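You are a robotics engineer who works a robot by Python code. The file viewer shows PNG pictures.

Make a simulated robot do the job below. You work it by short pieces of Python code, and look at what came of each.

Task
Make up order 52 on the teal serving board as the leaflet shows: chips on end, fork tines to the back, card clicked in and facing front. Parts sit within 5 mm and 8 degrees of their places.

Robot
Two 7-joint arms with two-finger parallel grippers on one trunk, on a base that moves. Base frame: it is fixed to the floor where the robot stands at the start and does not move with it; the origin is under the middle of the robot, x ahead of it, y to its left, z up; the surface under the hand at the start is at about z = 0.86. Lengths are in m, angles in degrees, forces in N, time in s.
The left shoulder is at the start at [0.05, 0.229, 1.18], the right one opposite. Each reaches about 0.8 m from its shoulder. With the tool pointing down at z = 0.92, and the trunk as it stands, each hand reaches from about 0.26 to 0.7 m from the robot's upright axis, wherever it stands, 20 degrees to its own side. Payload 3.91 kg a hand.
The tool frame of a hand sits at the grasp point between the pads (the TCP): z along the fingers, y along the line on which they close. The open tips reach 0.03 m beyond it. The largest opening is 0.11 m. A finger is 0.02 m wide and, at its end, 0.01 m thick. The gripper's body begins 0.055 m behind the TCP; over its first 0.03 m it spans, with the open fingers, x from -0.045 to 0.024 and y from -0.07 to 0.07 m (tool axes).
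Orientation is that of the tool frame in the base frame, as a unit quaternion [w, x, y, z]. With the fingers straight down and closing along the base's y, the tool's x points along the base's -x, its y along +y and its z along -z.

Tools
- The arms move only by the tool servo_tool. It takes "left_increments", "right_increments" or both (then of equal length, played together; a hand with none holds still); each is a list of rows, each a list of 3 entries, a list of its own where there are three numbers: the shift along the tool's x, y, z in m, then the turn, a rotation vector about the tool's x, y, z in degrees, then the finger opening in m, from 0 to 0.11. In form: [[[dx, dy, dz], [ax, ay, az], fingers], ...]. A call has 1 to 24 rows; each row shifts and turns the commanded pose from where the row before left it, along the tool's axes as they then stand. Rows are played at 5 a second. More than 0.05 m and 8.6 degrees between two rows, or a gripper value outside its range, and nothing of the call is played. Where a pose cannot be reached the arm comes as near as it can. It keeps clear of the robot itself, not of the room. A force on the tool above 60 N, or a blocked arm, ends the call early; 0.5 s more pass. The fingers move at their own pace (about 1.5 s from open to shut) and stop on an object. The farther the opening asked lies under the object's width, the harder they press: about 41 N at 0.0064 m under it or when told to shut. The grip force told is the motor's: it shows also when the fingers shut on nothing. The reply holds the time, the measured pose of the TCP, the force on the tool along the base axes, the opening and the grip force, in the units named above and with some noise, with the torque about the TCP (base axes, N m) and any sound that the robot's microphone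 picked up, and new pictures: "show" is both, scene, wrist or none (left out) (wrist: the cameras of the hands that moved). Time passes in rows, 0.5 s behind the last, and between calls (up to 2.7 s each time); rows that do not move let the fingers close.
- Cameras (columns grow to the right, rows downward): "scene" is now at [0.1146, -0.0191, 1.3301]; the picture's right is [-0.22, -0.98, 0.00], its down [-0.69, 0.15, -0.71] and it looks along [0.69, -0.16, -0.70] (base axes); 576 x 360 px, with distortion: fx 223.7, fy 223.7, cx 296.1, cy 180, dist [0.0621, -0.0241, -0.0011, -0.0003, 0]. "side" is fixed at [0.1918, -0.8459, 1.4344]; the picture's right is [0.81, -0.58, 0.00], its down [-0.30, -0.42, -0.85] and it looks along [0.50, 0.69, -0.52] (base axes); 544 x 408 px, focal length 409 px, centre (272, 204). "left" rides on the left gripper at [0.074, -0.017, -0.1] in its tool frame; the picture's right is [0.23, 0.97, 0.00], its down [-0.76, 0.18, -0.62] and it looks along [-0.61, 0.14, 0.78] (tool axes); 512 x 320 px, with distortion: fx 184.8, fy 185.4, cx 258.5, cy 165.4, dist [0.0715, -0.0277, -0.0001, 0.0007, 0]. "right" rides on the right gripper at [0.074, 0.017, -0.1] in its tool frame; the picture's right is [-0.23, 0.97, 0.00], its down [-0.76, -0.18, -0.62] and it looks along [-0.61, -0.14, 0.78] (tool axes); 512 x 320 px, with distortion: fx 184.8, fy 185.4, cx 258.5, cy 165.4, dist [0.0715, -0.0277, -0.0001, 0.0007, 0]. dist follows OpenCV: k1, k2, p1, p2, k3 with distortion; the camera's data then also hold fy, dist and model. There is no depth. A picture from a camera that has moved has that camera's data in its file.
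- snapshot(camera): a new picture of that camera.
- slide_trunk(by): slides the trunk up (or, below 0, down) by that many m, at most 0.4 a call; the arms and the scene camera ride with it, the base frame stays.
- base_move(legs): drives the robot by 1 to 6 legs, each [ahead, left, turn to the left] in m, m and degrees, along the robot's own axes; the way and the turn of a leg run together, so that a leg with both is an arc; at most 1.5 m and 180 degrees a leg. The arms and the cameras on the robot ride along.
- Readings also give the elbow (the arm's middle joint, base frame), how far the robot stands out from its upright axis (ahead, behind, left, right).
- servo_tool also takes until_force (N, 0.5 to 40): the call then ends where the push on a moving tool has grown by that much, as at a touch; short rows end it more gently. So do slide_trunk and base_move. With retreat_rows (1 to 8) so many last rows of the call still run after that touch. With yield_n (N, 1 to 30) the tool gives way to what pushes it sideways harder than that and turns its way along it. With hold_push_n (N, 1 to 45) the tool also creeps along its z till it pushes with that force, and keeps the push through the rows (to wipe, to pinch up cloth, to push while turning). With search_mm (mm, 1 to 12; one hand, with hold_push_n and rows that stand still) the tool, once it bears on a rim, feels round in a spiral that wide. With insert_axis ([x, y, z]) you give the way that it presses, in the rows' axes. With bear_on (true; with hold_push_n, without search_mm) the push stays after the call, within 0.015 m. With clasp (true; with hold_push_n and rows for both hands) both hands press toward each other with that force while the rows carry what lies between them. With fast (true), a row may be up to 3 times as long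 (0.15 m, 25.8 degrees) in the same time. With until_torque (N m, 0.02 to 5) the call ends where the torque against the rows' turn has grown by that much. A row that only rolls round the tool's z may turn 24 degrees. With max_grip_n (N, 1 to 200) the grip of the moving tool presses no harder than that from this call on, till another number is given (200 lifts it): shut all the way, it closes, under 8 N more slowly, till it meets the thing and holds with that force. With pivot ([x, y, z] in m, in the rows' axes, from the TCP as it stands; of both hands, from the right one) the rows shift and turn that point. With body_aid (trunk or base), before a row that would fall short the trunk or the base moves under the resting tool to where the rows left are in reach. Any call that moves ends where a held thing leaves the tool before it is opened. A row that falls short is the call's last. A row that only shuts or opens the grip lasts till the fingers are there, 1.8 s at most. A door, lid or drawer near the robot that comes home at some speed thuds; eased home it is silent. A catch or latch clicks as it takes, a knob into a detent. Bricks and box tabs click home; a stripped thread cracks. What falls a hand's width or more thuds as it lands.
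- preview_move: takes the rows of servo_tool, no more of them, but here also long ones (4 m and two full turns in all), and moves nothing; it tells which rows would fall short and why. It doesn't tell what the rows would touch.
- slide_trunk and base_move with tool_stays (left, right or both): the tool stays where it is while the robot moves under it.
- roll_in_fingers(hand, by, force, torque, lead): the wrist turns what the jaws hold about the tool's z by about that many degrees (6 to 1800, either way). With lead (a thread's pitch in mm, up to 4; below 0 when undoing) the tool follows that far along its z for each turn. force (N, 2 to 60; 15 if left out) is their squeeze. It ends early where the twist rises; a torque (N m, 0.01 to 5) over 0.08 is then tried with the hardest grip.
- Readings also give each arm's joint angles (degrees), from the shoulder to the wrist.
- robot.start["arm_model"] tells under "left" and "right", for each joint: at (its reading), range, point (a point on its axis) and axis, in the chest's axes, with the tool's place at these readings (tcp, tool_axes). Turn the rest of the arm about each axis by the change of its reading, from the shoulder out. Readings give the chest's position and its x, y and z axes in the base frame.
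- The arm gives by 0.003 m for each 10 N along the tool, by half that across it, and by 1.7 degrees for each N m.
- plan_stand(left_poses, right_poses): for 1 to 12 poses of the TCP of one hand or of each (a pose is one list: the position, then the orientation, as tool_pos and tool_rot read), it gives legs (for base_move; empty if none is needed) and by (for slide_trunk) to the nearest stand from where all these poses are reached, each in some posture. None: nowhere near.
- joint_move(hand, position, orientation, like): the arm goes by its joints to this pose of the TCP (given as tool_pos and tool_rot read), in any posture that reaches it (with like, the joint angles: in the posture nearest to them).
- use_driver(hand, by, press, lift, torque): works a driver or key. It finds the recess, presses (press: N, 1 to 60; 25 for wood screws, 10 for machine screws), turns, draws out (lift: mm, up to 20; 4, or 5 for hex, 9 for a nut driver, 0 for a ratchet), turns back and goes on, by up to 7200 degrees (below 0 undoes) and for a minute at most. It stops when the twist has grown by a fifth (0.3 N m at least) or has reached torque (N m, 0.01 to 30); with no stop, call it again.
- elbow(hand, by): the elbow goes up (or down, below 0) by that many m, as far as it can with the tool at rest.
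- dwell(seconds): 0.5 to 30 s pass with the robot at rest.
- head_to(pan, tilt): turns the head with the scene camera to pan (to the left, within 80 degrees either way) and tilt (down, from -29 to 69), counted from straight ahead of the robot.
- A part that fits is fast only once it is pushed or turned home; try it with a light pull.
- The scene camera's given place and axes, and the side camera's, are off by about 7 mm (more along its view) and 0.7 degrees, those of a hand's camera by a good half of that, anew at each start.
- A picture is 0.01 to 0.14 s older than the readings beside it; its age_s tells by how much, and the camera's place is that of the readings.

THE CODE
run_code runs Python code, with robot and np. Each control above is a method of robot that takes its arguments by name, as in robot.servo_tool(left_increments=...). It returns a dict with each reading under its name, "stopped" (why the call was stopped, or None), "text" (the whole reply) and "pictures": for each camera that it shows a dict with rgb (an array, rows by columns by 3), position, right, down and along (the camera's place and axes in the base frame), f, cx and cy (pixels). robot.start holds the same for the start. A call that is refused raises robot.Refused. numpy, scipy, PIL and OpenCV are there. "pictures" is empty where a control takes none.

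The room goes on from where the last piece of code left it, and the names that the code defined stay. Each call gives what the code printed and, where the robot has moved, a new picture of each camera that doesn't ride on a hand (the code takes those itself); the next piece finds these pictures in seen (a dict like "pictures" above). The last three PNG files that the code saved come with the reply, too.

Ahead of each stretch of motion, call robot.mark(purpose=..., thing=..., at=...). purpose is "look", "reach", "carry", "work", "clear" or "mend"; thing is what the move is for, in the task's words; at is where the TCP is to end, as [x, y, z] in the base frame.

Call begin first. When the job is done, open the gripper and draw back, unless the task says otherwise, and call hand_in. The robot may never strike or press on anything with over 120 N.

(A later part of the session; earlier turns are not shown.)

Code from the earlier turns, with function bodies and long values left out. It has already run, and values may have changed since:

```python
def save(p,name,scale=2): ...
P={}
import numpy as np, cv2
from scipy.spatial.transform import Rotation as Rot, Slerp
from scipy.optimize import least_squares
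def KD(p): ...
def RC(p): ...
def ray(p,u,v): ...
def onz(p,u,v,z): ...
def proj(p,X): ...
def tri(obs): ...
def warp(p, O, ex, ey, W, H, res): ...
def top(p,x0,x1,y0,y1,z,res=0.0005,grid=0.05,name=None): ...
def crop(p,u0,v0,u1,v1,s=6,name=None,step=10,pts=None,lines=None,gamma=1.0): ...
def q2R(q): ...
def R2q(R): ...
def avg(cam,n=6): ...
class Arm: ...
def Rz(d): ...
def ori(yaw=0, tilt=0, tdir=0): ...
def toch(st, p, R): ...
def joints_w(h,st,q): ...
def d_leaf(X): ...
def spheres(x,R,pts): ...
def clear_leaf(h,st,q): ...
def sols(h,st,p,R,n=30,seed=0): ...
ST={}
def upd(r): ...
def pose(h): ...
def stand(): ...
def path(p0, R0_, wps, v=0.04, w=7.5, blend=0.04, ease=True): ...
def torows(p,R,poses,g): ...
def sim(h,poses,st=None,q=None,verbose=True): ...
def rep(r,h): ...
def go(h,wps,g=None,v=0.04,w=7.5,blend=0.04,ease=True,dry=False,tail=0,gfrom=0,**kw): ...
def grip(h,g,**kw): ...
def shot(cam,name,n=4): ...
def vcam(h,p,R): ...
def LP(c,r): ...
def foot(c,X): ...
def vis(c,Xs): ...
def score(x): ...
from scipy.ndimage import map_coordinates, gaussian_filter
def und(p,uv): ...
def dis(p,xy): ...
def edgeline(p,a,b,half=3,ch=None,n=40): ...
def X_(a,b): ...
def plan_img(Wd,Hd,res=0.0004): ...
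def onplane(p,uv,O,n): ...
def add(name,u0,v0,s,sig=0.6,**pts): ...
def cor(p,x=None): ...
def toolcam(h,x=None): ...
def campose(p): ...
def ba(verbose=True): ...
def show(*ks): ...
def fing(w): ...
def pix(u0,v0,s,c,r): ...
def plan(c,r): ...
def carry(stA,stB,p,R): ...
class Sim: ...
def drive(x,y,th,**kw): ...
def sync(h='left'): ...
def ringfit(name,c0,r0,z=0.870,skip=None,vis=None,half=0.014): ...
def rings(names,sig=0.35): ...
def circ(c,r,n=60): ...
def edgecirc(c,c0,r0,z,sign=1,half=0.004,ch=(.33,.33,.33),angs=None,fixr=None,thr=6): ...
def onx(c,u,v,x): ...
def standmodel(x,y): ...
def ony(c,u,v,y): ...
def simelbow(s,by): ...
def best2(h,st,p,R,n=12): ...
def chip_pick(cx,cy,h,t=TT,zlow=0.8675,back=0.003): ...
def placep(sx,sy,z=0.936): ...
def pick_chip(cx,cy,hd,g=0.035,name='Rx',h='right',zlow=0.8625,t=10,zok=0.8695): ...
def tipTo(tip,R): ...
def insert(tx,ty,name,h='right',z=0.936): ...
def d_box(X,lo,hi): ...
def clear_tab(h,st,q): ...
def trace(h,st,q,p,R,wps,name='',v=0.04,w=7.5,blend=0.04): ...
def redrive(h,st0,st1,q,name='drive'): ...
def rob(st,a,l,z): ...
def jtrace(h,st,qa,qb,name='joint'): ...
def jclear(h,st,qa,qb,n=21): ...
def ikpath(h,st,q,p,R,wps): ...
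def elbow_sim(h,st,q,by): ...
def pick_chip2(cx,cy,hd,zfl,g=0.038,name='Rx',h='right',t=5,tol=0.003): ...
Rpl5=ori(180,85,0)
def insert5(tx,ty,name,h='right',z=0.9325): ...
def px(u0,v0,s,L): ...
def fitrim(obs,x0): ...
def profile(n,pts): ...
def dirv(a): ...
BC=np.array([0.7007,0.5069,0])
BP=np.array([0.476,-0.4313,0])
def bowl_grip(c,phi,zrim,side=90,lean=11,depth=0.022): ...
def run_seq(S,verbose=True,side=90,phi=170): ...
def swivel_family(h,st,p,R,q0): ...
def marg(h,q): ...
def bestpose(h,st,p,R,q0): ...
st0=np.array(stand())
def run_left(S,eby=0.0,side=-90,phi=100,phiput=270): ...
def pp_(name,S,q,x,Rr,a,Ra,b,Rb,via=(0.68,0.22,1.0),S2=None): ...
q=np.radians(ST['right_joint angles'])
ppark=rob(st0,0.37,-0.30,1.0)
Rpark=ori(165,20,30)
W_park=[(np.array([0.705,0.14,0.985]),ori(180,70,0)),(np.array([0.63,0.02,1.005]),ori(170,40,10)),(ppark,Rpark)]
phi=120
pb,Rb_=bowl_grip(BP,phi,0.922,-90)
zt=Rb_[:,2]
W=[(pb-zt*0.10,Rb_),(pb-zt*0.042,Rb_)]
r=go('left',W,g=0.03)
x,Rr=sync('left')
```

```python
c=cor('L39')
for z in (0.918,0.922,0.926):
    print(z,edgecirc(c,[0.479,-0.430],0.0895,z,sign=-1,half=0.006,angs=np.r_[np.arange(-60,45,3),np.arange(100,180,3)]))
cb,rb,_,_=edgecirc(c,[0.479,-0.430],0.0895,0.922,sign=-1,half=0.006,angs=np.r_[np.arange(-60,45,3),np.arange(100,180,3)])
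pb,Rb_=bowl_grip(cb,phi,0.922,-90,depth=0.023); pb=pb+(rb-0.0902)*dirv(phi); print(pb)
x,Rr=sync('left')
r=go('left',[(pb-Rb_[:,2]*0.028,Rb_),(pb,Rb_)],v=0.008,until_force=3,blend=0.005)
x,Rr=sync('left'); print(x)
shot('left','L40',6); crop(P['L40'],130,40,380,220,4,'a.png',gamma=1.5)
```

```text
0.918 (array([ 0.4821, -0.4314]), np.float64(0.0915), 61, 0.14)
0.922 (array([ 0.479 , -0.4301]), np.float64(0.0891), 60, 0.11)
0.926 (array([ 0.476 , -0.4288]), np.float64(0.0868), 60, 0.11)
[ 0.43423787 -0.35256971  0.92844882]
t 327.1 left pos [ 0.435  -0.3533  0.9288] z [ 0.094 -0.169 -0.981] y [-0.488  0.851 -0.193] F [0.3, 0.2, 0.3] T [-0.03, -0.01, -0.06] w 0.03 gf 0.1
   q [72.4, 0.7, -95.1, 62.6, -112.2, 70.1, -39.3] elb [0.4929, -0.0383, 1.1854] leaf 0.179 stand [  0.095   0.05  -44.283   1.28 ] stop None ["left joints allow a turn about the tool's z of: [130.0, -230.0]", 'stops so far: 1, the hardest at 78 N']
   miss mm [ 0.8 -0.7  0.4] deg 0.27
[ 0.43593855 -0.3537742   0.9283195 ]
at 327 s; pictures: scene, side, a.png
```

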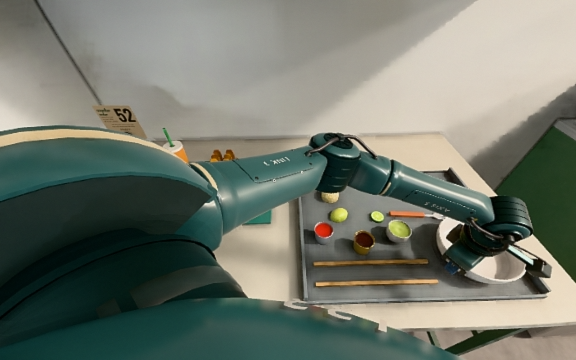

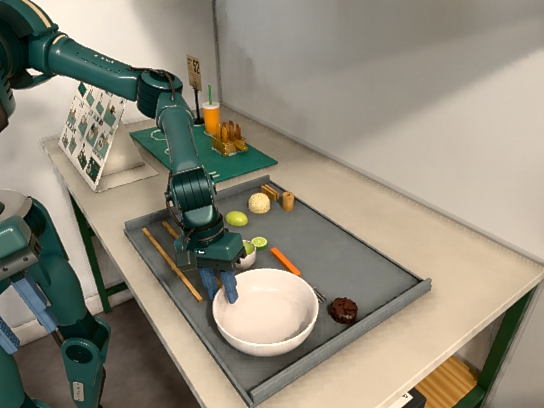

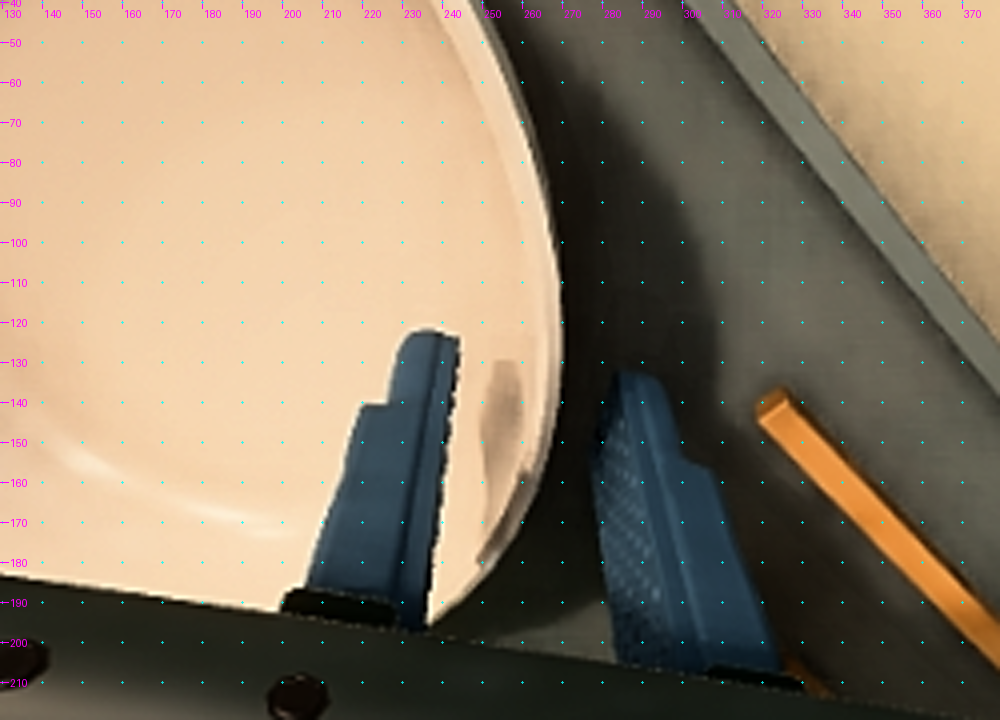

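```python
r=grip('left',0.0,max_grip_n=40)
x,Rr=sync('left'); print(x)
shot('left','L41',6); crop(P['L41'],0,0,512,320,2,'a.png',step=0,gamma=1.5)
c=cor('L41')
print(edgecirc(c,[0.479,-0.430],0.0895,0.921,sign=-1,half=0.006,angs=np.r_[np.arange(-70,20,3),np.arange(135,170,3)]))
print(edgecirc(cor('L40'),[0.479,-0.430],0.0895,0.921,sign=-1,half=0.006,angs=np.r_[np.arange(-70,20,3),np.arange(135,170,3)]))
```

```text
t 327.9 left pos [ 0.4359 -0.3527  0.9278] z [ 0.093 -0.165 -0.982] y [-0.49   0.851 -0.189] F [0.5, 0.7, -0.4] T [0.12, 0.15, 0.04] w 0.0056 gf 40.8
   q [72.4, 0.6, -95.0, 62.3, -111.9, 70.1, -39.6] elb [0.4929, -0.0383, 1.1854] leaf 0.179 stand [  0.095   0.05  -44.283   1.28 ] stop None ["left joints allow a turn about the tool's z of: [130.0, -230.0]", 'stops so far: 1, the hardest at 78 N']
[ 0.43561551 -0.35296822  0.9272254 ]
(array([ 0.4756, -0.4319]), np.float64(0.0906), 33, 0.11)
(array([ 0.4796, -0.4298]), np.float64(0.0895), 34, 0.16)
at 328 s; pictures: scene, side, a.png
```

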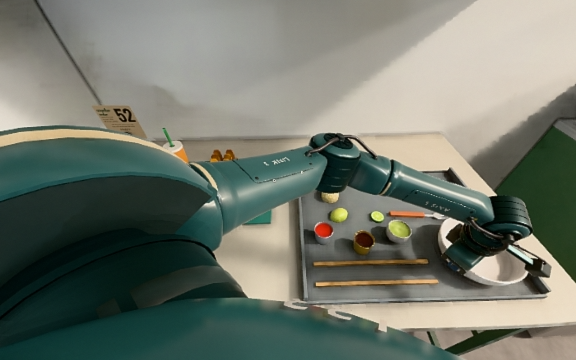

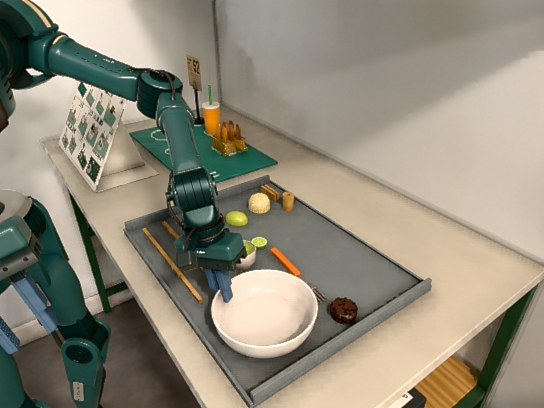

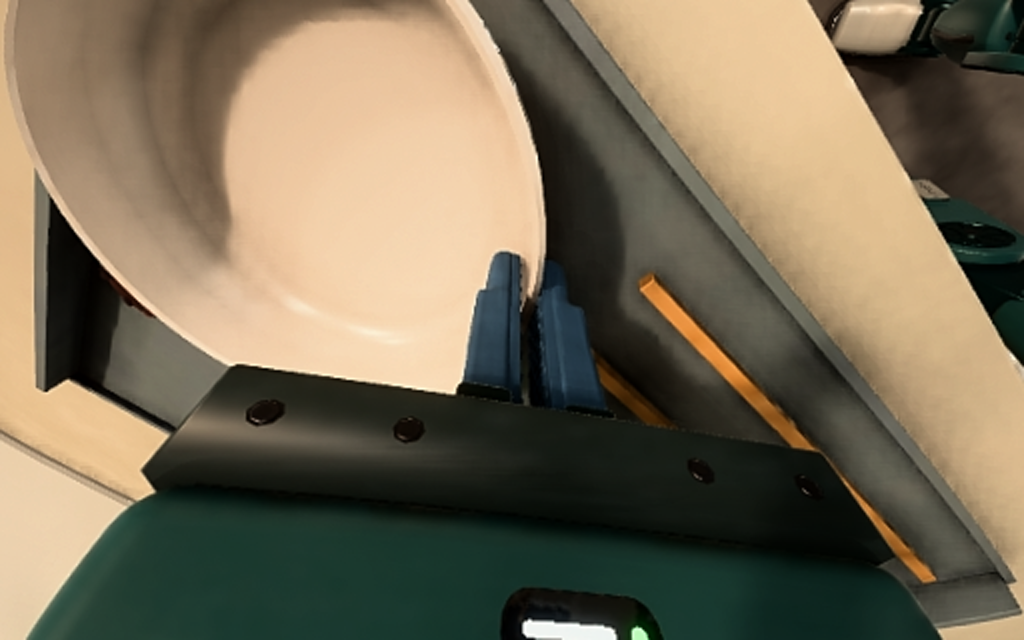

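```python
robot.mark(purpose='carry',thing='bowl',at=[0.7007,0.4165,0.931])
x,Rr=sync('left')
r=go('left',[(x+[0,0,0.075],None)],v=0.015)
x,Rr=sync('left'); print(x)
shot('left','L42',6); crop(P['L42'],0,0,512,320,2,'a.png',step=0,gamma=1.5)
shot('side','side23',8); crop(P['side23'],190,210,330,345,7,'b.png',gamma=2.0)
```

```text
t 329.7 left pos [ 0.4327 -0.3521  1.0016] z [ 0.093 -0.165 -0.982] y [-0.49   0.851 -0.189] F [0.9, -0.1, -4.2] T [0.31, 0.14, 0.01] w 0.0056 gf 41.2
   q [79.3, 3.2, -91.5, 70.1, -108.0, 77.5, -37.1] elb [0.5086, -0.0361, 1.2226] leaf 0.182 stand [  0.095   0.05  -44.283   1.28 ] stop None ["left joints allow a turn about the tool's z of: [130.0, -230.0]", 'stops so far: 1, the hardest at 78 N']
   miss mm [-2.9  0.9 -0.6] deg 0.14
[ 0.43367915 -0.35215947  1.00232879]
at 330 s; pictures: scene, side, a.png, b.png
```

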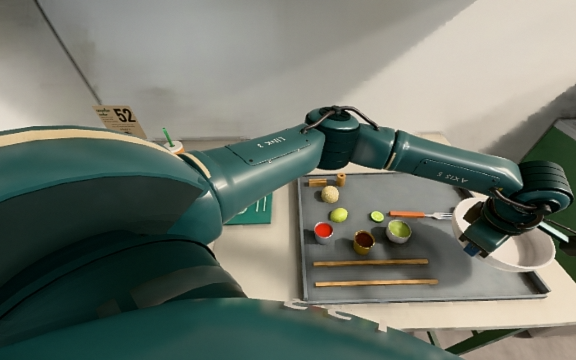

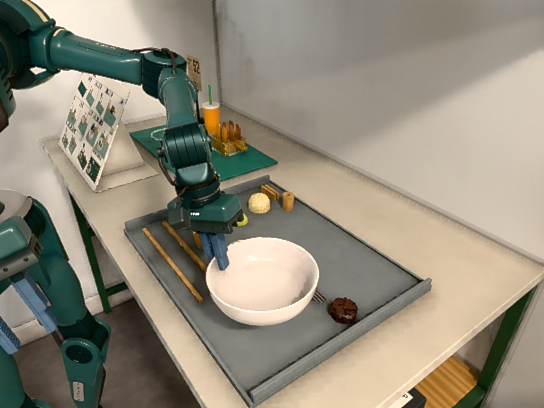

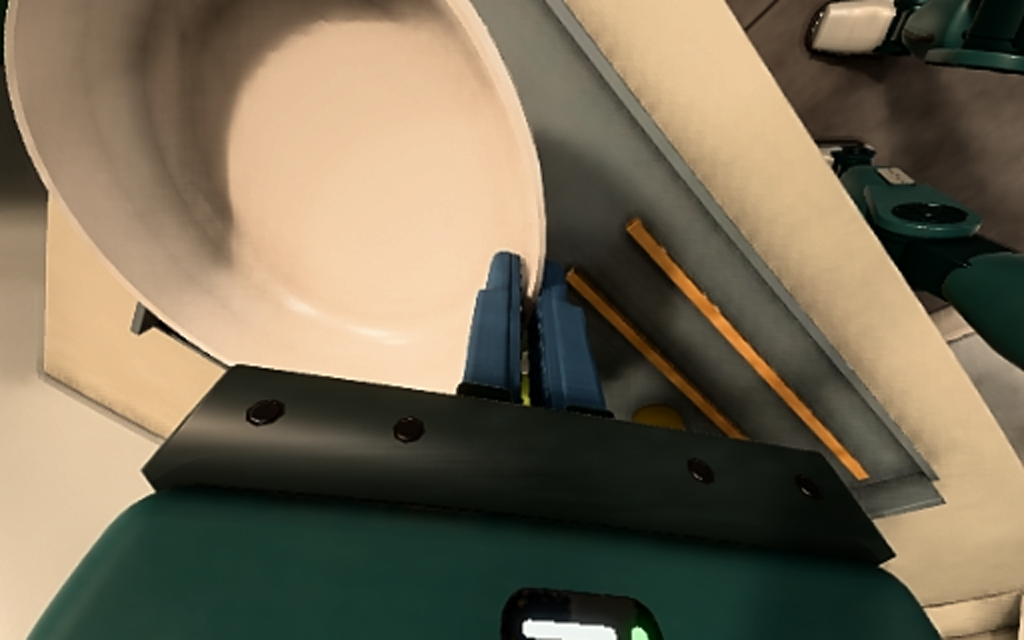

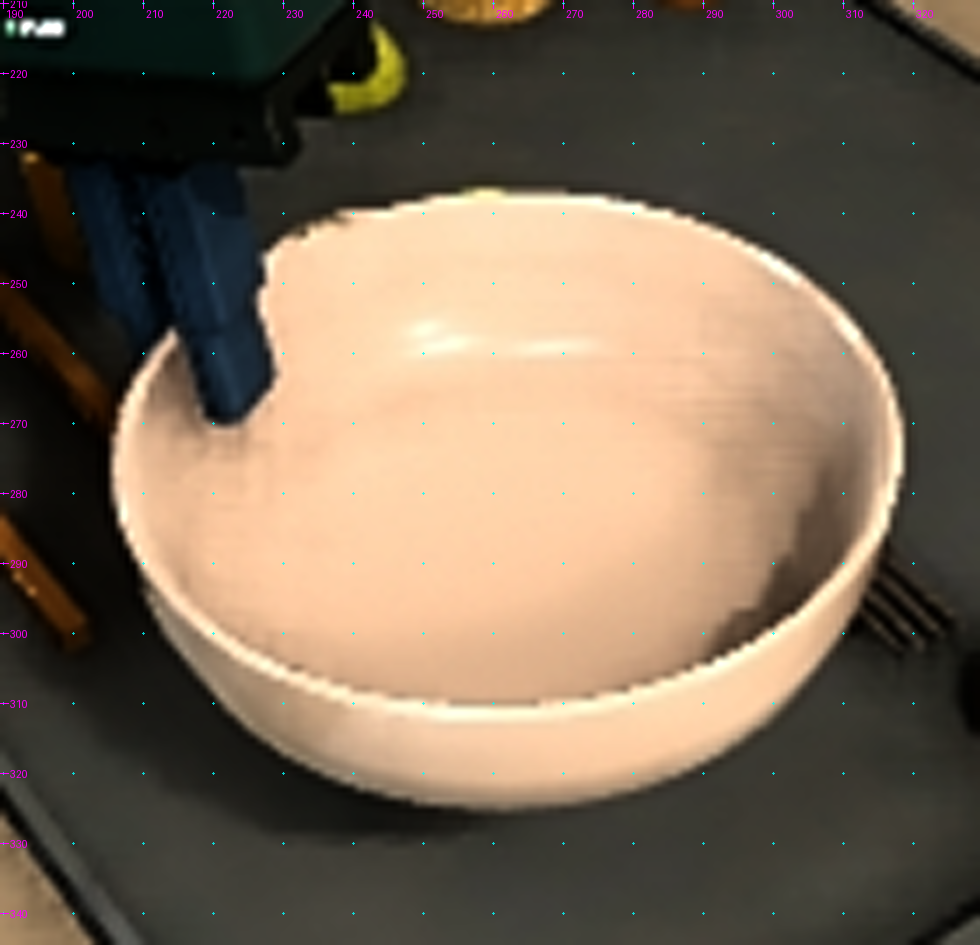

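```python
def circ_pts(x,r,angs):
    Rt=Rot.from_rotvec([x[3],x[4],0]).as_matrix(); a=np.radians(angs)
    return x[:3]+(np.c_[np.cos(a),np.sin(a),0*a]*r)@Rt.T
def circ_edges(c,x,r,angs,half=3.0,thr=8,sign=-1,ch=(.33,.33,.33)):
    g=gaussian_filter(c['rgb'].astype(float)@np.array(ch),0.5); out=[]
    uv=proj(c,circ_pts(x,r,angs)); uv2=proj(c,circ_pts(x,r,np.array(angs)+0.5)); uvo=proj(c,circ_pts(x,r+0.001,angs))
    for a,p,p2,po in zip(angs,uv,uv2,uvo):
        t=(p2-p)/np.linalg.norm(p2-p); n=np.array([t[1],-t[0]]); n*=np.sign(n@(po-p))
        s=np.arange(-half,half+.01,0.1); Q=p+s[:,None]*n
        if Q.min()<1 or Q[:,0].max()>g.shape[1]-2 or Q[:,1].max()>g.shape[0]-2: continue
        v=map_coordinates(g,[Q[:,1],Q[:,0]],order=1); gr=gaussian_filter(np.gradient(v),3)*10
        gr=gr*sign if sign else np.abs(gr); k=gr.argmax()
        if gr[k]<thr or k in (0,len(s)-1): continue
        out.append((a,*Q[k],*n))
    return np.array(out)
def circ_fit(views,x0,r,freeR=False,tilt=True,half=3.0,sign=-1,ch=(.33,.33,.33),thr=8,zfix=False):
    x=np.r_[x0,r]
    for it in range(4):
        E=[(c,circ_edges(c,x[:5],x[5],angs,half if it<2 else min(half,2.0),thr,sign,ch)) for c,angs in views]
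        def f(y):
            res=[((proj(c,circ_pts(y[:5],y[5],e[:,0]))-e[:,1:3])*e[:,3:5]).sum(1) for c,e in E if len(e)]
            return np.r_[np.concatenate(res),(y[5]-r)*(1 if freeR else 1e5),y[3:5]*(0.1 if tilt else 1e4),(y[2]-x0[2])*(1e5 if zfix else 0)]
        s=least_squares(f,x,loss='cauchy',f_scale=0.3,x_scale=0.01); x=s.x
    return x,[len(e) for c,e in E],float(np.median(np.abs(s.fun)))
x0=np.array([0.474,-0.431,0.995,0,0])
xL,n,m=circ_fit([(cor('L42'),np.r_[np.arange(-75,15,2),np.arange(132,175,2)])],x0,0.0895,half=5); print(xL[:3].round(4),np.degrees(xL[3:5]).round(2),n,m)
xS,n,m=circ_fit([(cor('side23'),np.r_[np.arange(-40,80,3),np.arange(135,160,3)])],xL[:5],0.0895,half=4); print(xS[:3].round(4),np.degrees(xS[3:5]).round(2),n,m)
x41,n,m=circ_fit([(cor('L41'),np.r_[np.arange(-75,15,2),np.arange(132,175,2)])],np.array([0.476,-0.432,0.921,0,0]),0.0895,half=5); print(x41[:3].round(4),np.degrees(x41[3:5]).round(2),n,m)
x40,n,m=circ_fit([(cor('L40'),np.r_[np.arange(-75,15,2),np.arange(132,175,2)])],np.array([0.479,-0.430,0.921,0,0]),0.0895,half=5); print(x40[:3].round(4),np.degrees(x40[3:5]).round(2),n,m)
crop(P['L42'],0,0,300,200,3,'a.png',step=0,gamma=1.5,pts=proj(cor('L42'),circ_pts(xL[:5],0.0895,np.arange(0,360,4))))
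```

```text
[ 0.4731 -0.4308  0.995 ] [-0.68 -1.28] [46] 0.09447181678974292
[ 0.4688 -0.4353  0.9991] [ 0.37 -0.61] [49] 0.09821291448072114
[ 0.4751 -0.4317  0.9195] [-0.57 -1.51] [51] 0.11408408158763786
[ 0.4799 -0.4301  0.9201] [-0.25 -0.41] [55] 0.0974421033273089
at 330 s; pictures: a.png
```

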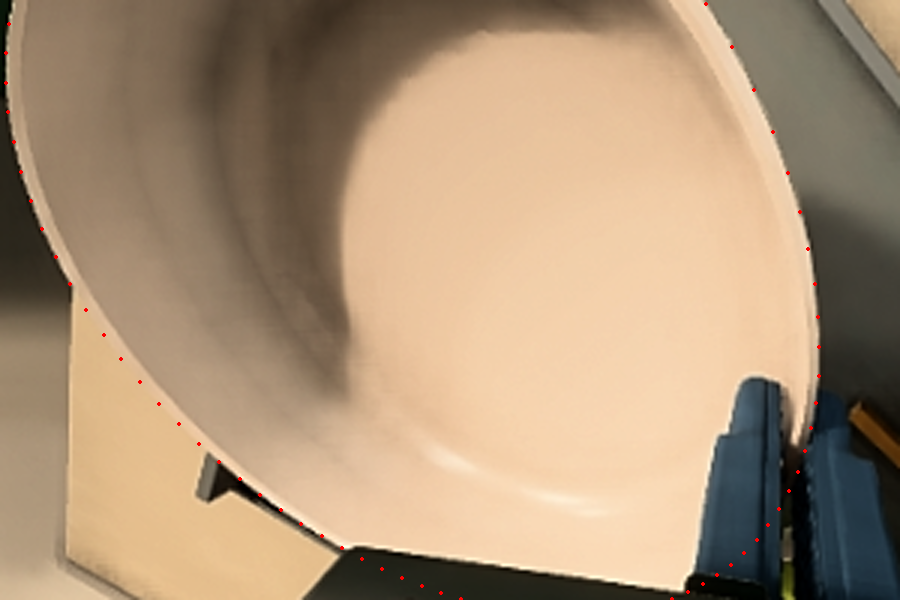

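```python
xg,Rg=sync('left'); off=xL[:3]-xg
def bowl_pose(c,zrim,dphi):
    M=Rz(dphi); return np.array([c[0],c[1],zrim])-M@off, M@Rg
W=[bowl_pose([0.64,-0.06],1.0,70),bowl_pose([0.672,0.30],0.99,138),bowl_pose(BC+[-0.004,-0.01,0],0.972,150),bowl_pose(BC,0.945,150)]
go('left',W+[bowl_pose(BC,0.92,150)],v=0.035,w=6,dry=True)
print(W[-1][0])
```

```text
sim n 32 err 0.0000 marg 21 leaf 0.057 q [  67.  104. -108.   83.  -90.   55.   25.] elbow [0.463 0.437 1.297]
every row is in reach
[0.69556679 0.41907607 0.95230562]
at 330 s; pictures: scene, side
```

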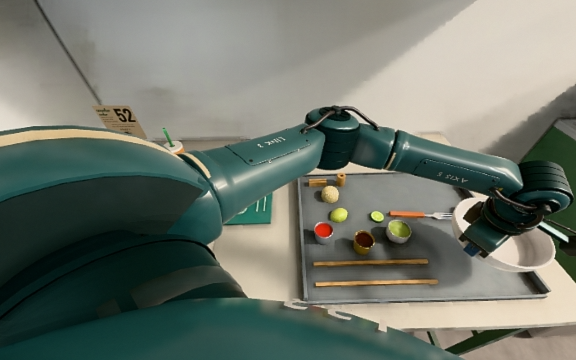

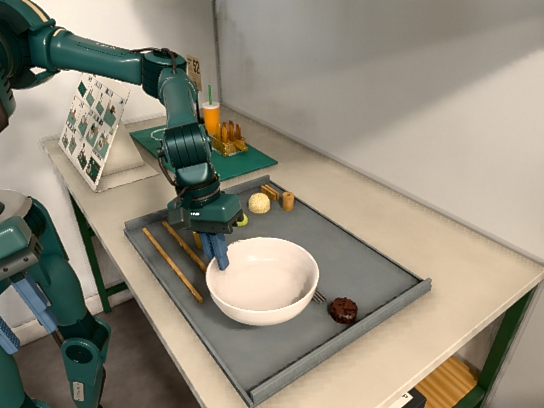

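```python
sync('left')
DP=144
W=[bowl_pose([0.64,-0.06],1.0,66),bowl_pose([0.675,0.30],0.99,132),bowl_pose(BC+[-0.004,-0.01,0],0.972,DP),bowl_pose(BC,0.945,DP)]
go('left',W+[bowl_pose(BC,0.92,DP)],v=0.035,w=6,dry=True)
r=go('left',W,v=0.035,w=6)
x,Rr=sync('left'); print(x)
shot('left','L43',6); crop(P['L43'],0,0,512,320,2,'a.png',step=0)
shot('side','side24',10); crop(P['side24'],120,70,250,180,8,'b.png')
for nm,c0 in [('s1',(0.6552,0.3522)),('s2',(0.6552,0.274))]: print(nm,ringfit('L43',c0,0.025,z=0.8724))
xL2,n,m=circ_fit([(cor('L43'),np.r_[np.arange(-75,15,2),np.arange(132,175,2)]+DP)],np.array([*(x+Rz(DP)@off),0,0]),0.0895,half=4); print(xL2[:3].round(4),np.degrees(xL2[3:5]).round(2),n,m)
```

```text
sim n 31 err 0.0000 marg 19 leaf 0.052 q [  68.  107. -109.   86.  -92.   54.   21.] elbow [0.454 0.443 1.3  ]
every row is in reach
t 336.7 left pos [0.6881 0.4216 0.9536] z [ 0.033  0.192 -0.981] y [-0.107 -0.975 -0.194] F [-0.2, -0.8, -3.8] T [-0.4, 0.09, 0.01] w 0.0056 gf 41.2
   q [68.3, 110.2, -103.6, 89.5, -93.7, 59.0, 20.3] elb [0.4399, 0.4521, 1.3035] leaf 0.061 stand [  0.095   0.05  -44.283   1.277] stop None ["left joints allow a turn about the tool's z of: [190.0, -150.0]", 'stops so far: 1, the hardest at 78 N']
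   miss mm [1.7 1.5 1.3] deg 0.59
[0.68769919 0.42023311 0.95494968]
s1 (array([0.65226651, 0.35063233]), np.float64(0.025700438665941072), 46, np.float64(0.0003185877386676535))
s2 None
[0.7015 0.508  0.9424] [3.34 2.27] [41] 0.09965321960772958
at 337 s; pictures: scene, side, a.png, b.png
```

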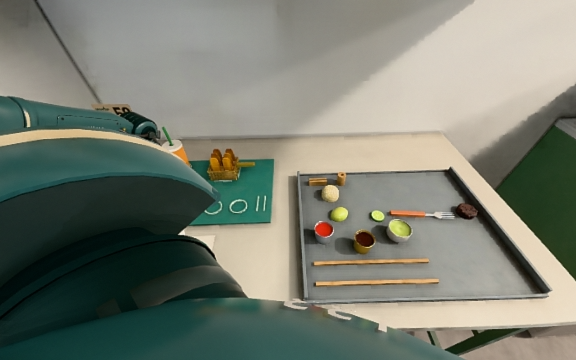

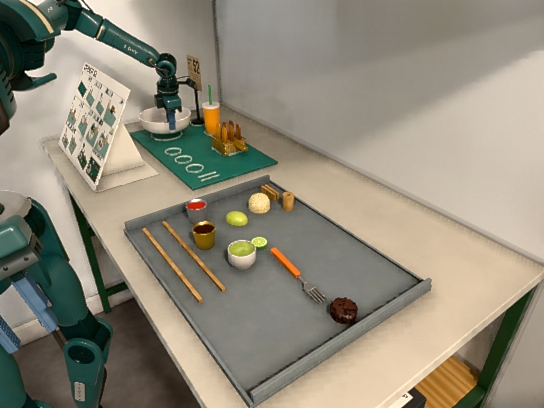

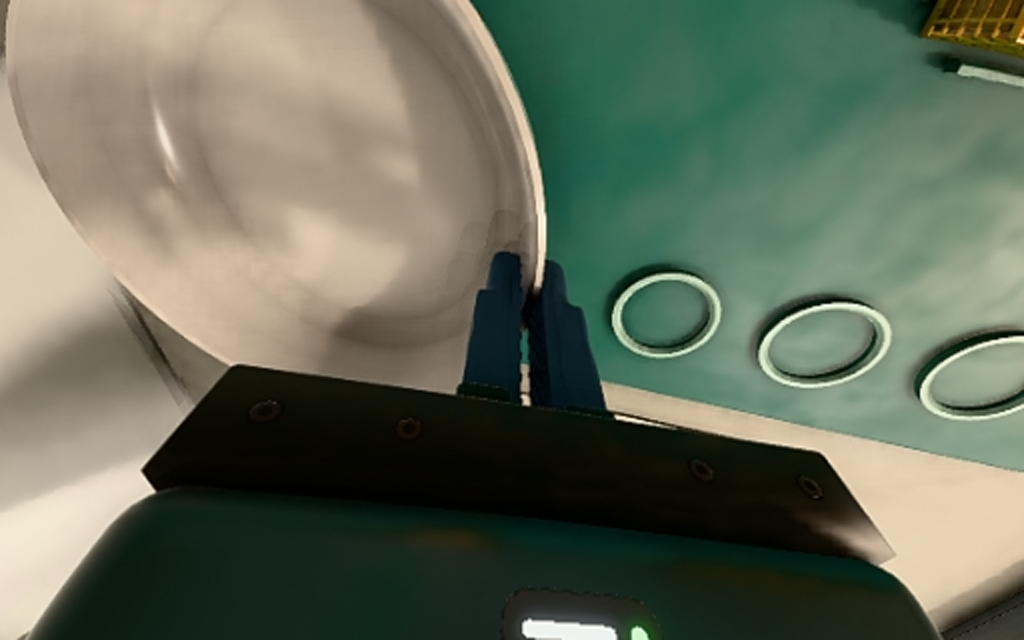

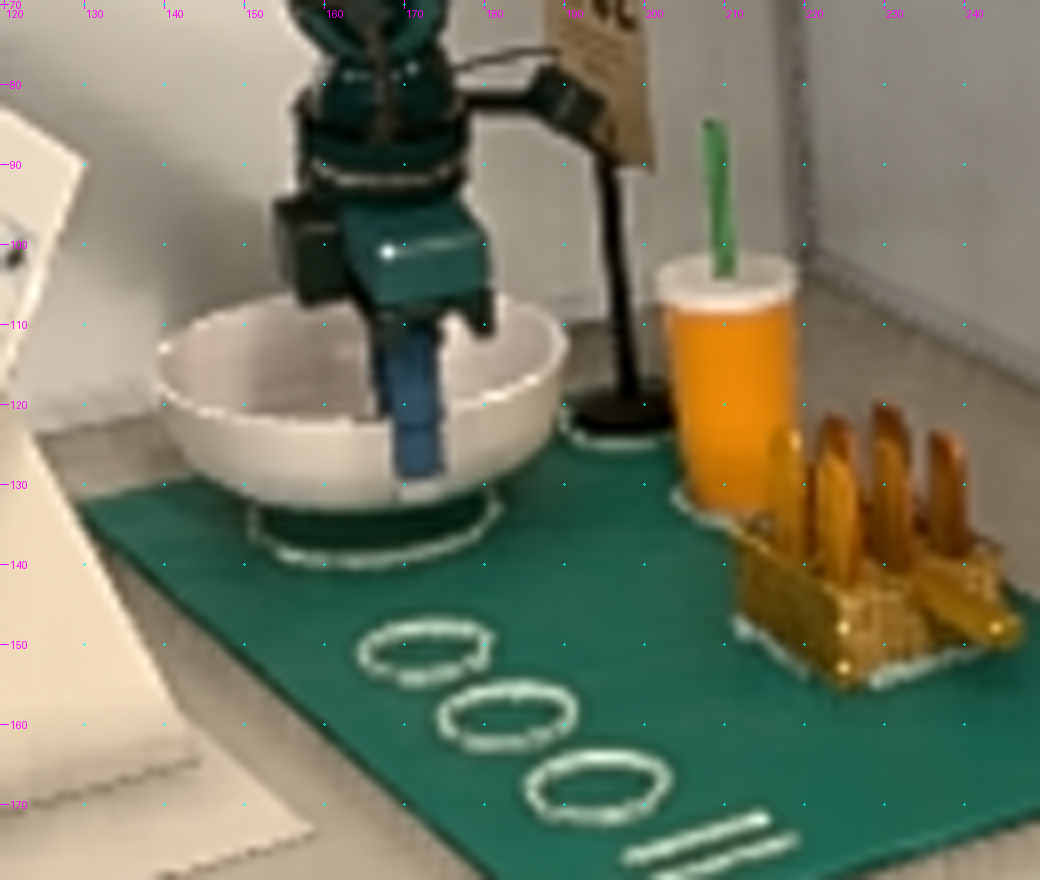

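```python
top(cor('L43'),0.61,0.70,0.16,0.39,0.876,res=0.00023,grid=0.01,name='a.png')
xc=x+Rr@Rg.T@off; print('bowl rim centre',xc)
cs=cor('side24')
pts=np.r_[proj(cs,circ_pts(np.array([*xc,0,0]),0.0895,np.arange(0,360,8))),proj(cs,circ_pts(np.array([0.7007,0.5069,0.874,0,0]),0.054,np.arange(0,360,12)))]
crop(P['side24'],132,100,196,146,16,'b.png',pts=pts)
for n in ['L5','L6','L7','L13','L14','L15','L16','L17']:
    try: print(n,[None if a is None else (a[0].round(4).tolist(),round(a[1],4),a[2]) for a in (ringfit(n,(0.7007,0.5069),0.054,z=0.8745),ringfit(n,(0.6552,0.3522),0.025,z=0.8745))])
    except Exception as e: print(n,'x')
```

```text
bowl rim centre [0.70255486 0.50696173 0.94786313]
L5 [None, None]
L6 [None, None]
L7 [([0.7008, 0.5059], np.float64(0.0532), 37), ([0.6561, 0.3517], np.float64(0.0247), 16)]
L13 [None, None]
L14 [None, None]
L15 [None, None]
L16 [None, None]
L17 [([0.701, 0.5048], np.float64(0.0534), 33), ([0.6564, 0.3511], np.float64(0.025), 60)]
at 337 s; pictures: a.png, b.png
```

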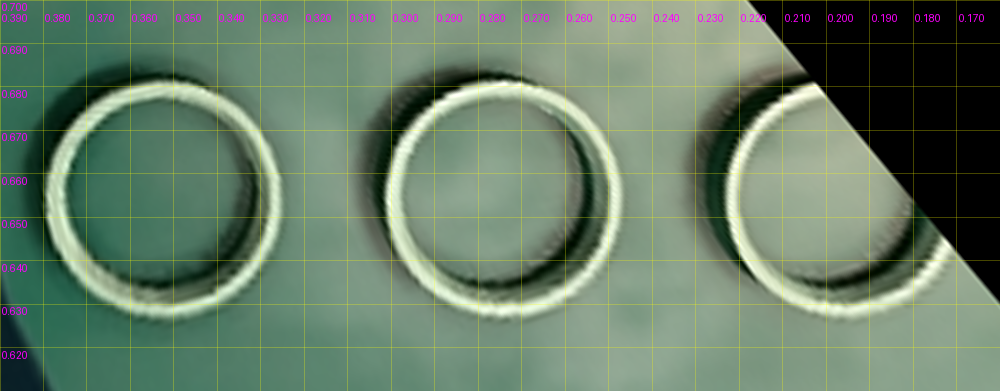

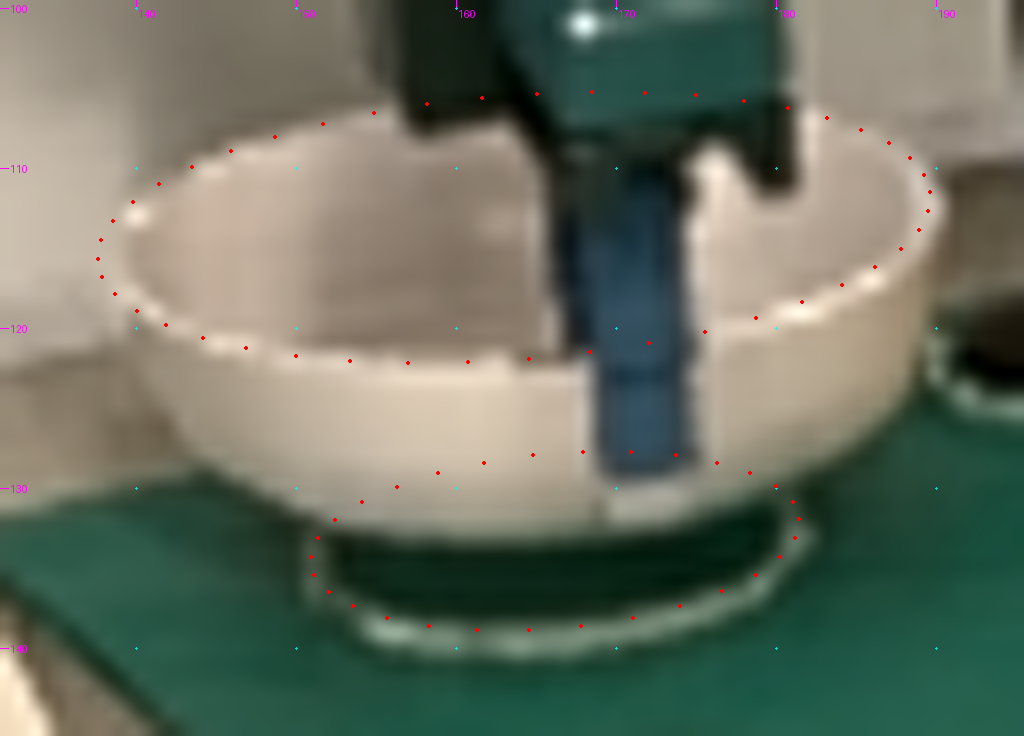

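```python
x,Rr=sync('left')
Rt=Rz(DP)@Rg
tgt=np.array([0.699,0.5062,0.0])-Rz(DP)@off*[1,1,0]
r=go('left',[(tgt+[0,0,0.944],Rt),(tgt+[0,0,0.924],Rt)],v=0.003,until_force=3.5,blend=0.003)
x,Rr=sync('left'); print(x, 'rim centre',x+Rr@Rg.T@off)
shot('left','L44',6); crop(P['L44'],0,0,512,320,2,'a.png',step=0)
top(cor('L44'),0.61,0.70,0.16,0.39,0.876,res=0.00023,grid=0.01,name='c.png')
shot('side','side25',10); crop(P['side25'],132,100,196,146,16,'b.png')
```

```text
t 338.9 left pos [0.6844 0.4181 0.9358] z [ 0.02   0.194 -0.981] y [-0.104 -0.975 -0.195] F [-0.4, -0.2, -2.3] T [-0.25, 0.04, -0.01] w 0.0056 gf 41.3
   q [67.0, 108.2, -105.9, 88.8, -93.5, 56.2, 22.2] elb [0.4484, 0.4432, 1.3009] leaf 0.054 stand [  0.095   0.05  -44.283   1.277] stop stopped in row 9 (left hand): the force on the tool changed by as much as was asked; the commanded pose now lies on the row's line, as far along as the tool got ["left joints allow a turn about the tool's z of: [190.0, -150.0]", 'stops so far: 1, the hardest at 78 N', "stopped in row 9 (left hand): the force on the tool changed by as much as was asked; the commanded pose now lies on the row's line, as far along as the tool got"]
   miss mm [-0.3 -1.3 11.8] deg 0.35
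[0.68352144 0.41723658 0.93639588] rim centre [0.69740114 0.50413635 0.92942823]
at 339 s; pictures: scene, side, a.png, c.png, b.png
```

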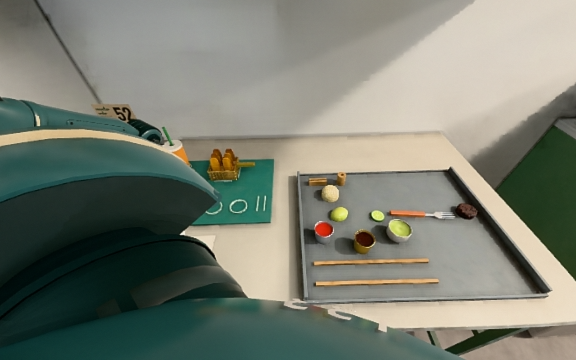

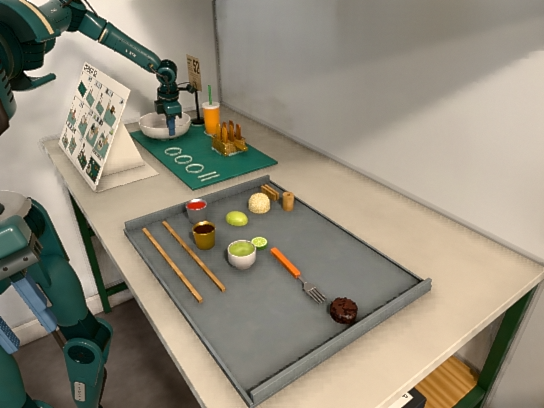

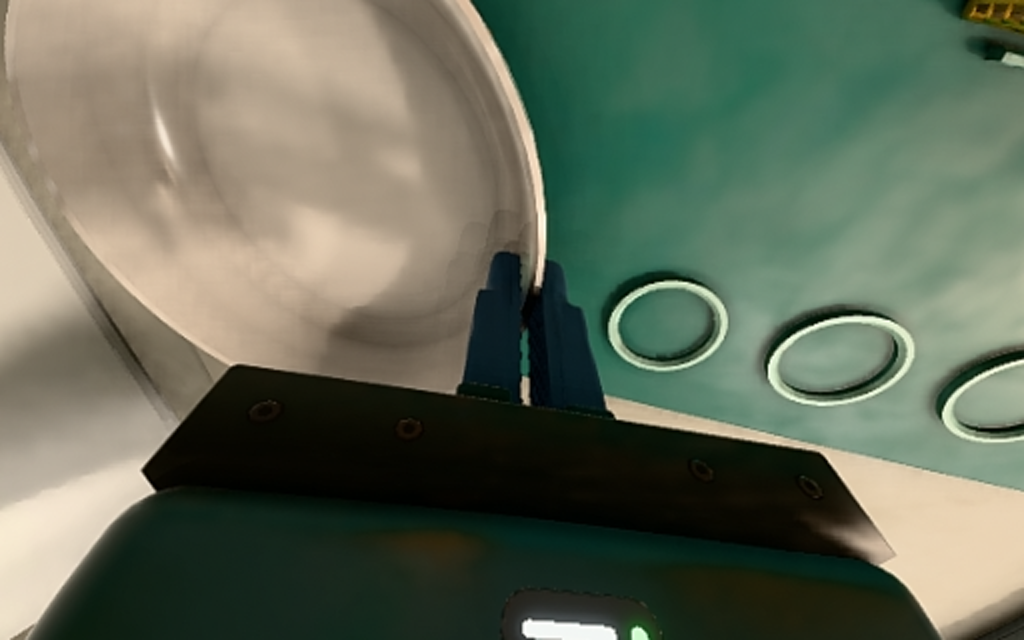

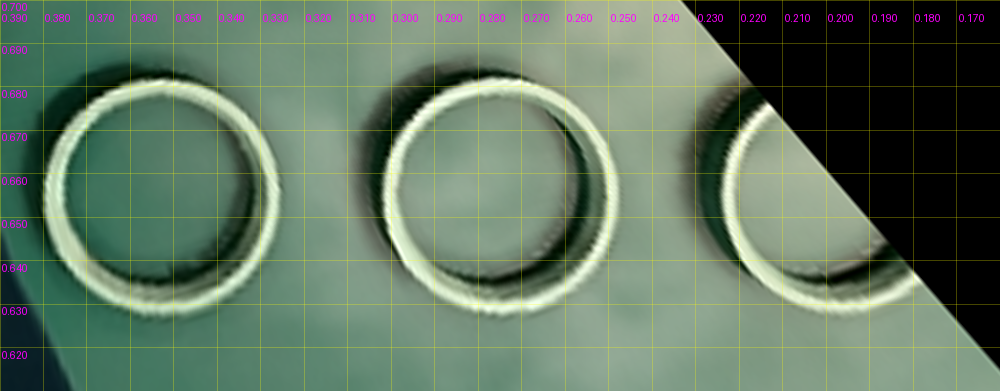

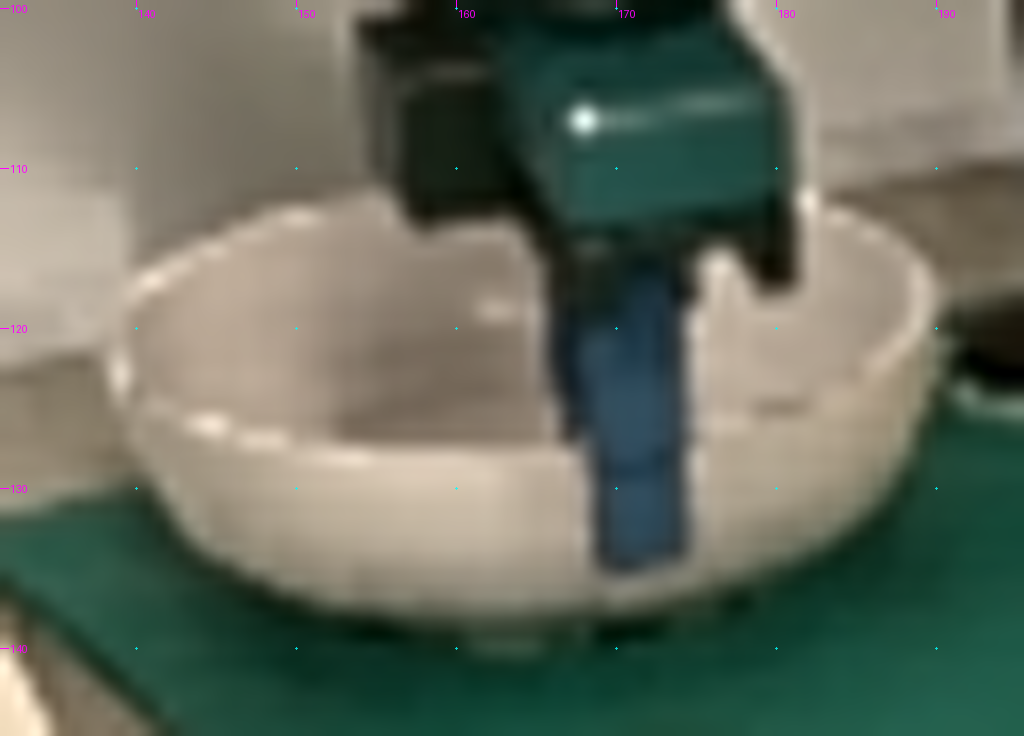

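```python
x,Rr=sync('left')
d=np.array([0.0019,0.0030,0])
r=go('left',[(x+d+[0,0,0.0008],Rt),(x+d+[0,0,-0.011],Rt)],v=0.002,until_force=3.5,blend=0.001)
x,Rr=sync('left'); print(x, 'rim centre',x+Rr@Rg.T@off)
shot('left','L45',6)
top(cor('L45'),0.61,0.70,0.16,0.39,0.876,res=0.00023,grid=0.01,name='c.png')
shot('side','side26',10); crop(P['side26'],132,100,196,146,16,'b.png')
```

```text
t 341.1 left pos [0.6863 0.4209 0.9317] z [ 0.02   0.186 -0.982] y [-0.102 -0.977 -0.187] F [0.5, 0.4, -1.8] T [-0.24, -0.01, -0.03] w 0.0056 gf 41.0
   q [66.9, 107.7, -106.7, 87.5, -92.2, 55.0, 21.0] elb [0.4493, 0.4453, 1.3016] leaf 0.053 stand [  0.095   0.05  -44.283   1.277] stop stopped in row 8 (left hand): the force on the tool changed by as much as was asked; the commanded pose now lies on the row's line, as far along as the tool got ["left joints allow a turn about the tool's z of: [190.0, -150.0]", 'stops so far: 1, the hardest at 78 N', "stopped in row 8 (left hand): the force on the tool changed by as much as was asked; the commanded pose now lies on the row's line, as far along as the tool got"]
   miss mm [0.9 0.7 6.3] deg 0.29
[0.68511575 0.41982264 0.93173099] rim centre [0.69911448 0.50666405 0.92428997]
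at 341 s; pictures: scene, side, c.png, b.png
```

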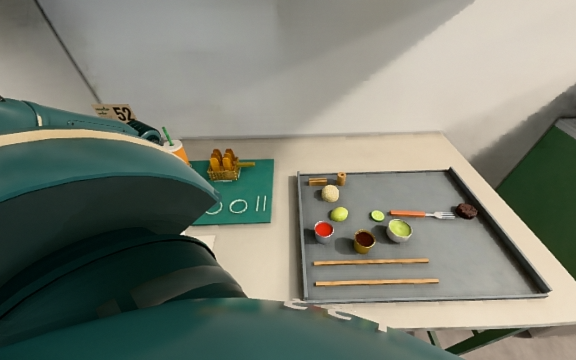

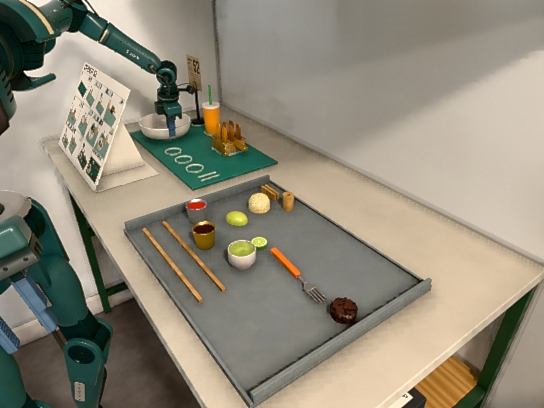

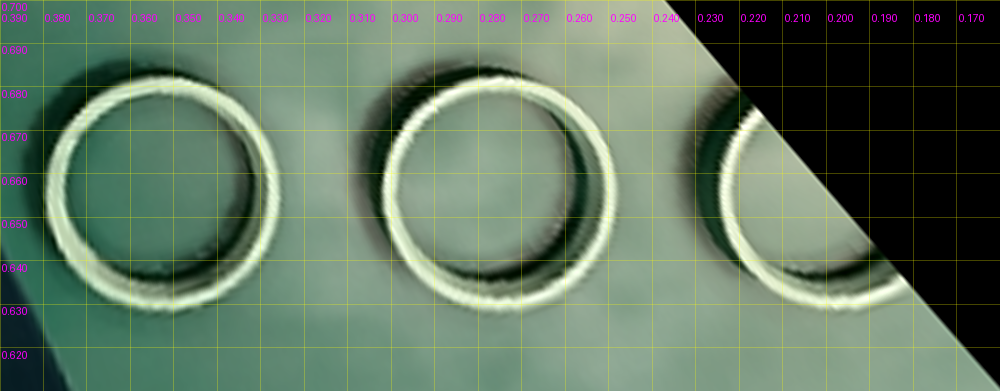

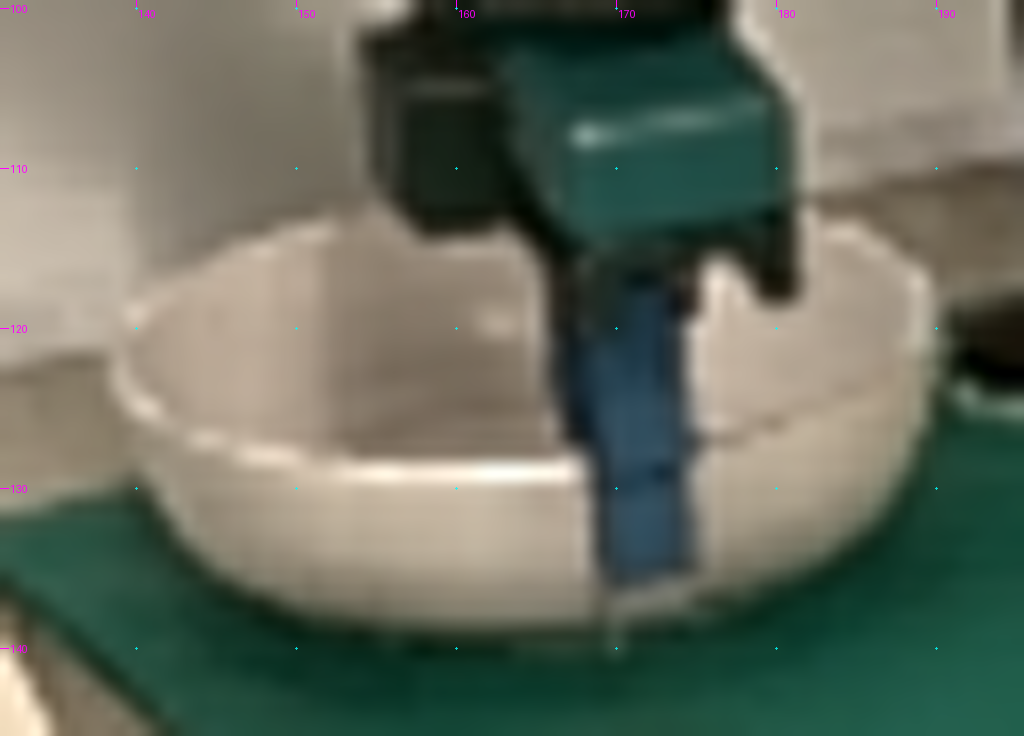

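```python
robot.mark(purpose='clear',thing='bowl',at=[0.684,0.41,0.985])
r=grip('left',0.022)
x,Rr=sync('left')
r=go('left',[(x-Rr[:,2]*0.05,None)],v=0.015)
x,Rr=sync('left')
shot('left','L46',8); crop(P['L46'],0,0,512,320,2,'a.png',step=0)
c=cor('L46')
xB,n,m=circ_fit([(c,np.arange(0,360,2))],np.array([0.6995,0.5067,0.924,0,0]),0.0895,half=3,sign=0,thr=5); print(xB[:3].round(4),np.degrees(xB[3:5]).round(2),n,m)
top(c,0.59,0.81,0.30,0.62,0.924,res=0.0003,grid=0.02,name='b.png')
print(ringfit('L46',(0.6552,0.3522),0.025,z=0.8745))
```

```text
t 341.6 left pos [0.6861 0.4219 0.9324] z [ 0.02   0.186 -0.982] y [-0.102 -0.977 -0.187] F [0.1, 0.2, 0.1] T [0.02, -0.02, -0.02] w 0.0216 gf 0.0
   q [66.9, 107.7, -106.8, 87.2, -91.9, 54.9, 20.7] elb [0.4493, 0.4453, 1.3016] leaf 0.053 stand [  0.095   0.05  -44.283   1.277] stop None ["left joints allow a turn about the tool's z of: [190.0, -150.0]", 'stops so far: 1, the hardest at 78 N']
t 343.0 left pos [0.6853 0.4126 0.9813] z [ 0.02   0.188 -0.982] y [-0.102 -0.977 -0.189] F [0.4, 0.4, 0.4] T [-0.02, 0.01, 0.02] w 0.0216 gf 0.1
   q [66.4, 112.3, -97.8, 92.6, -93.1, 63.5, 21.1] elb [0.4335, 0.4533, 1.3135] leaf 0.073 stand [  0.095   0.05  -44.283   1.276] stop None ["left joints allow a turn about the tool's z of: [190.0, -150.0]", 'stops so far: 1, the hardest at 78 N']
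   miss mm [1.1 0.7 0.1] deg 0.16
[0.698  0.507  0.9239] [0.48 0.14] [105] 0.13863346376788624
(array([0.6536606 , 0.35144806]), np.float64(0.025303931720305744), 46, np.float64(0.00018004247144762296))
at 343 s; pictures: scene, side, a.png, b.png
```

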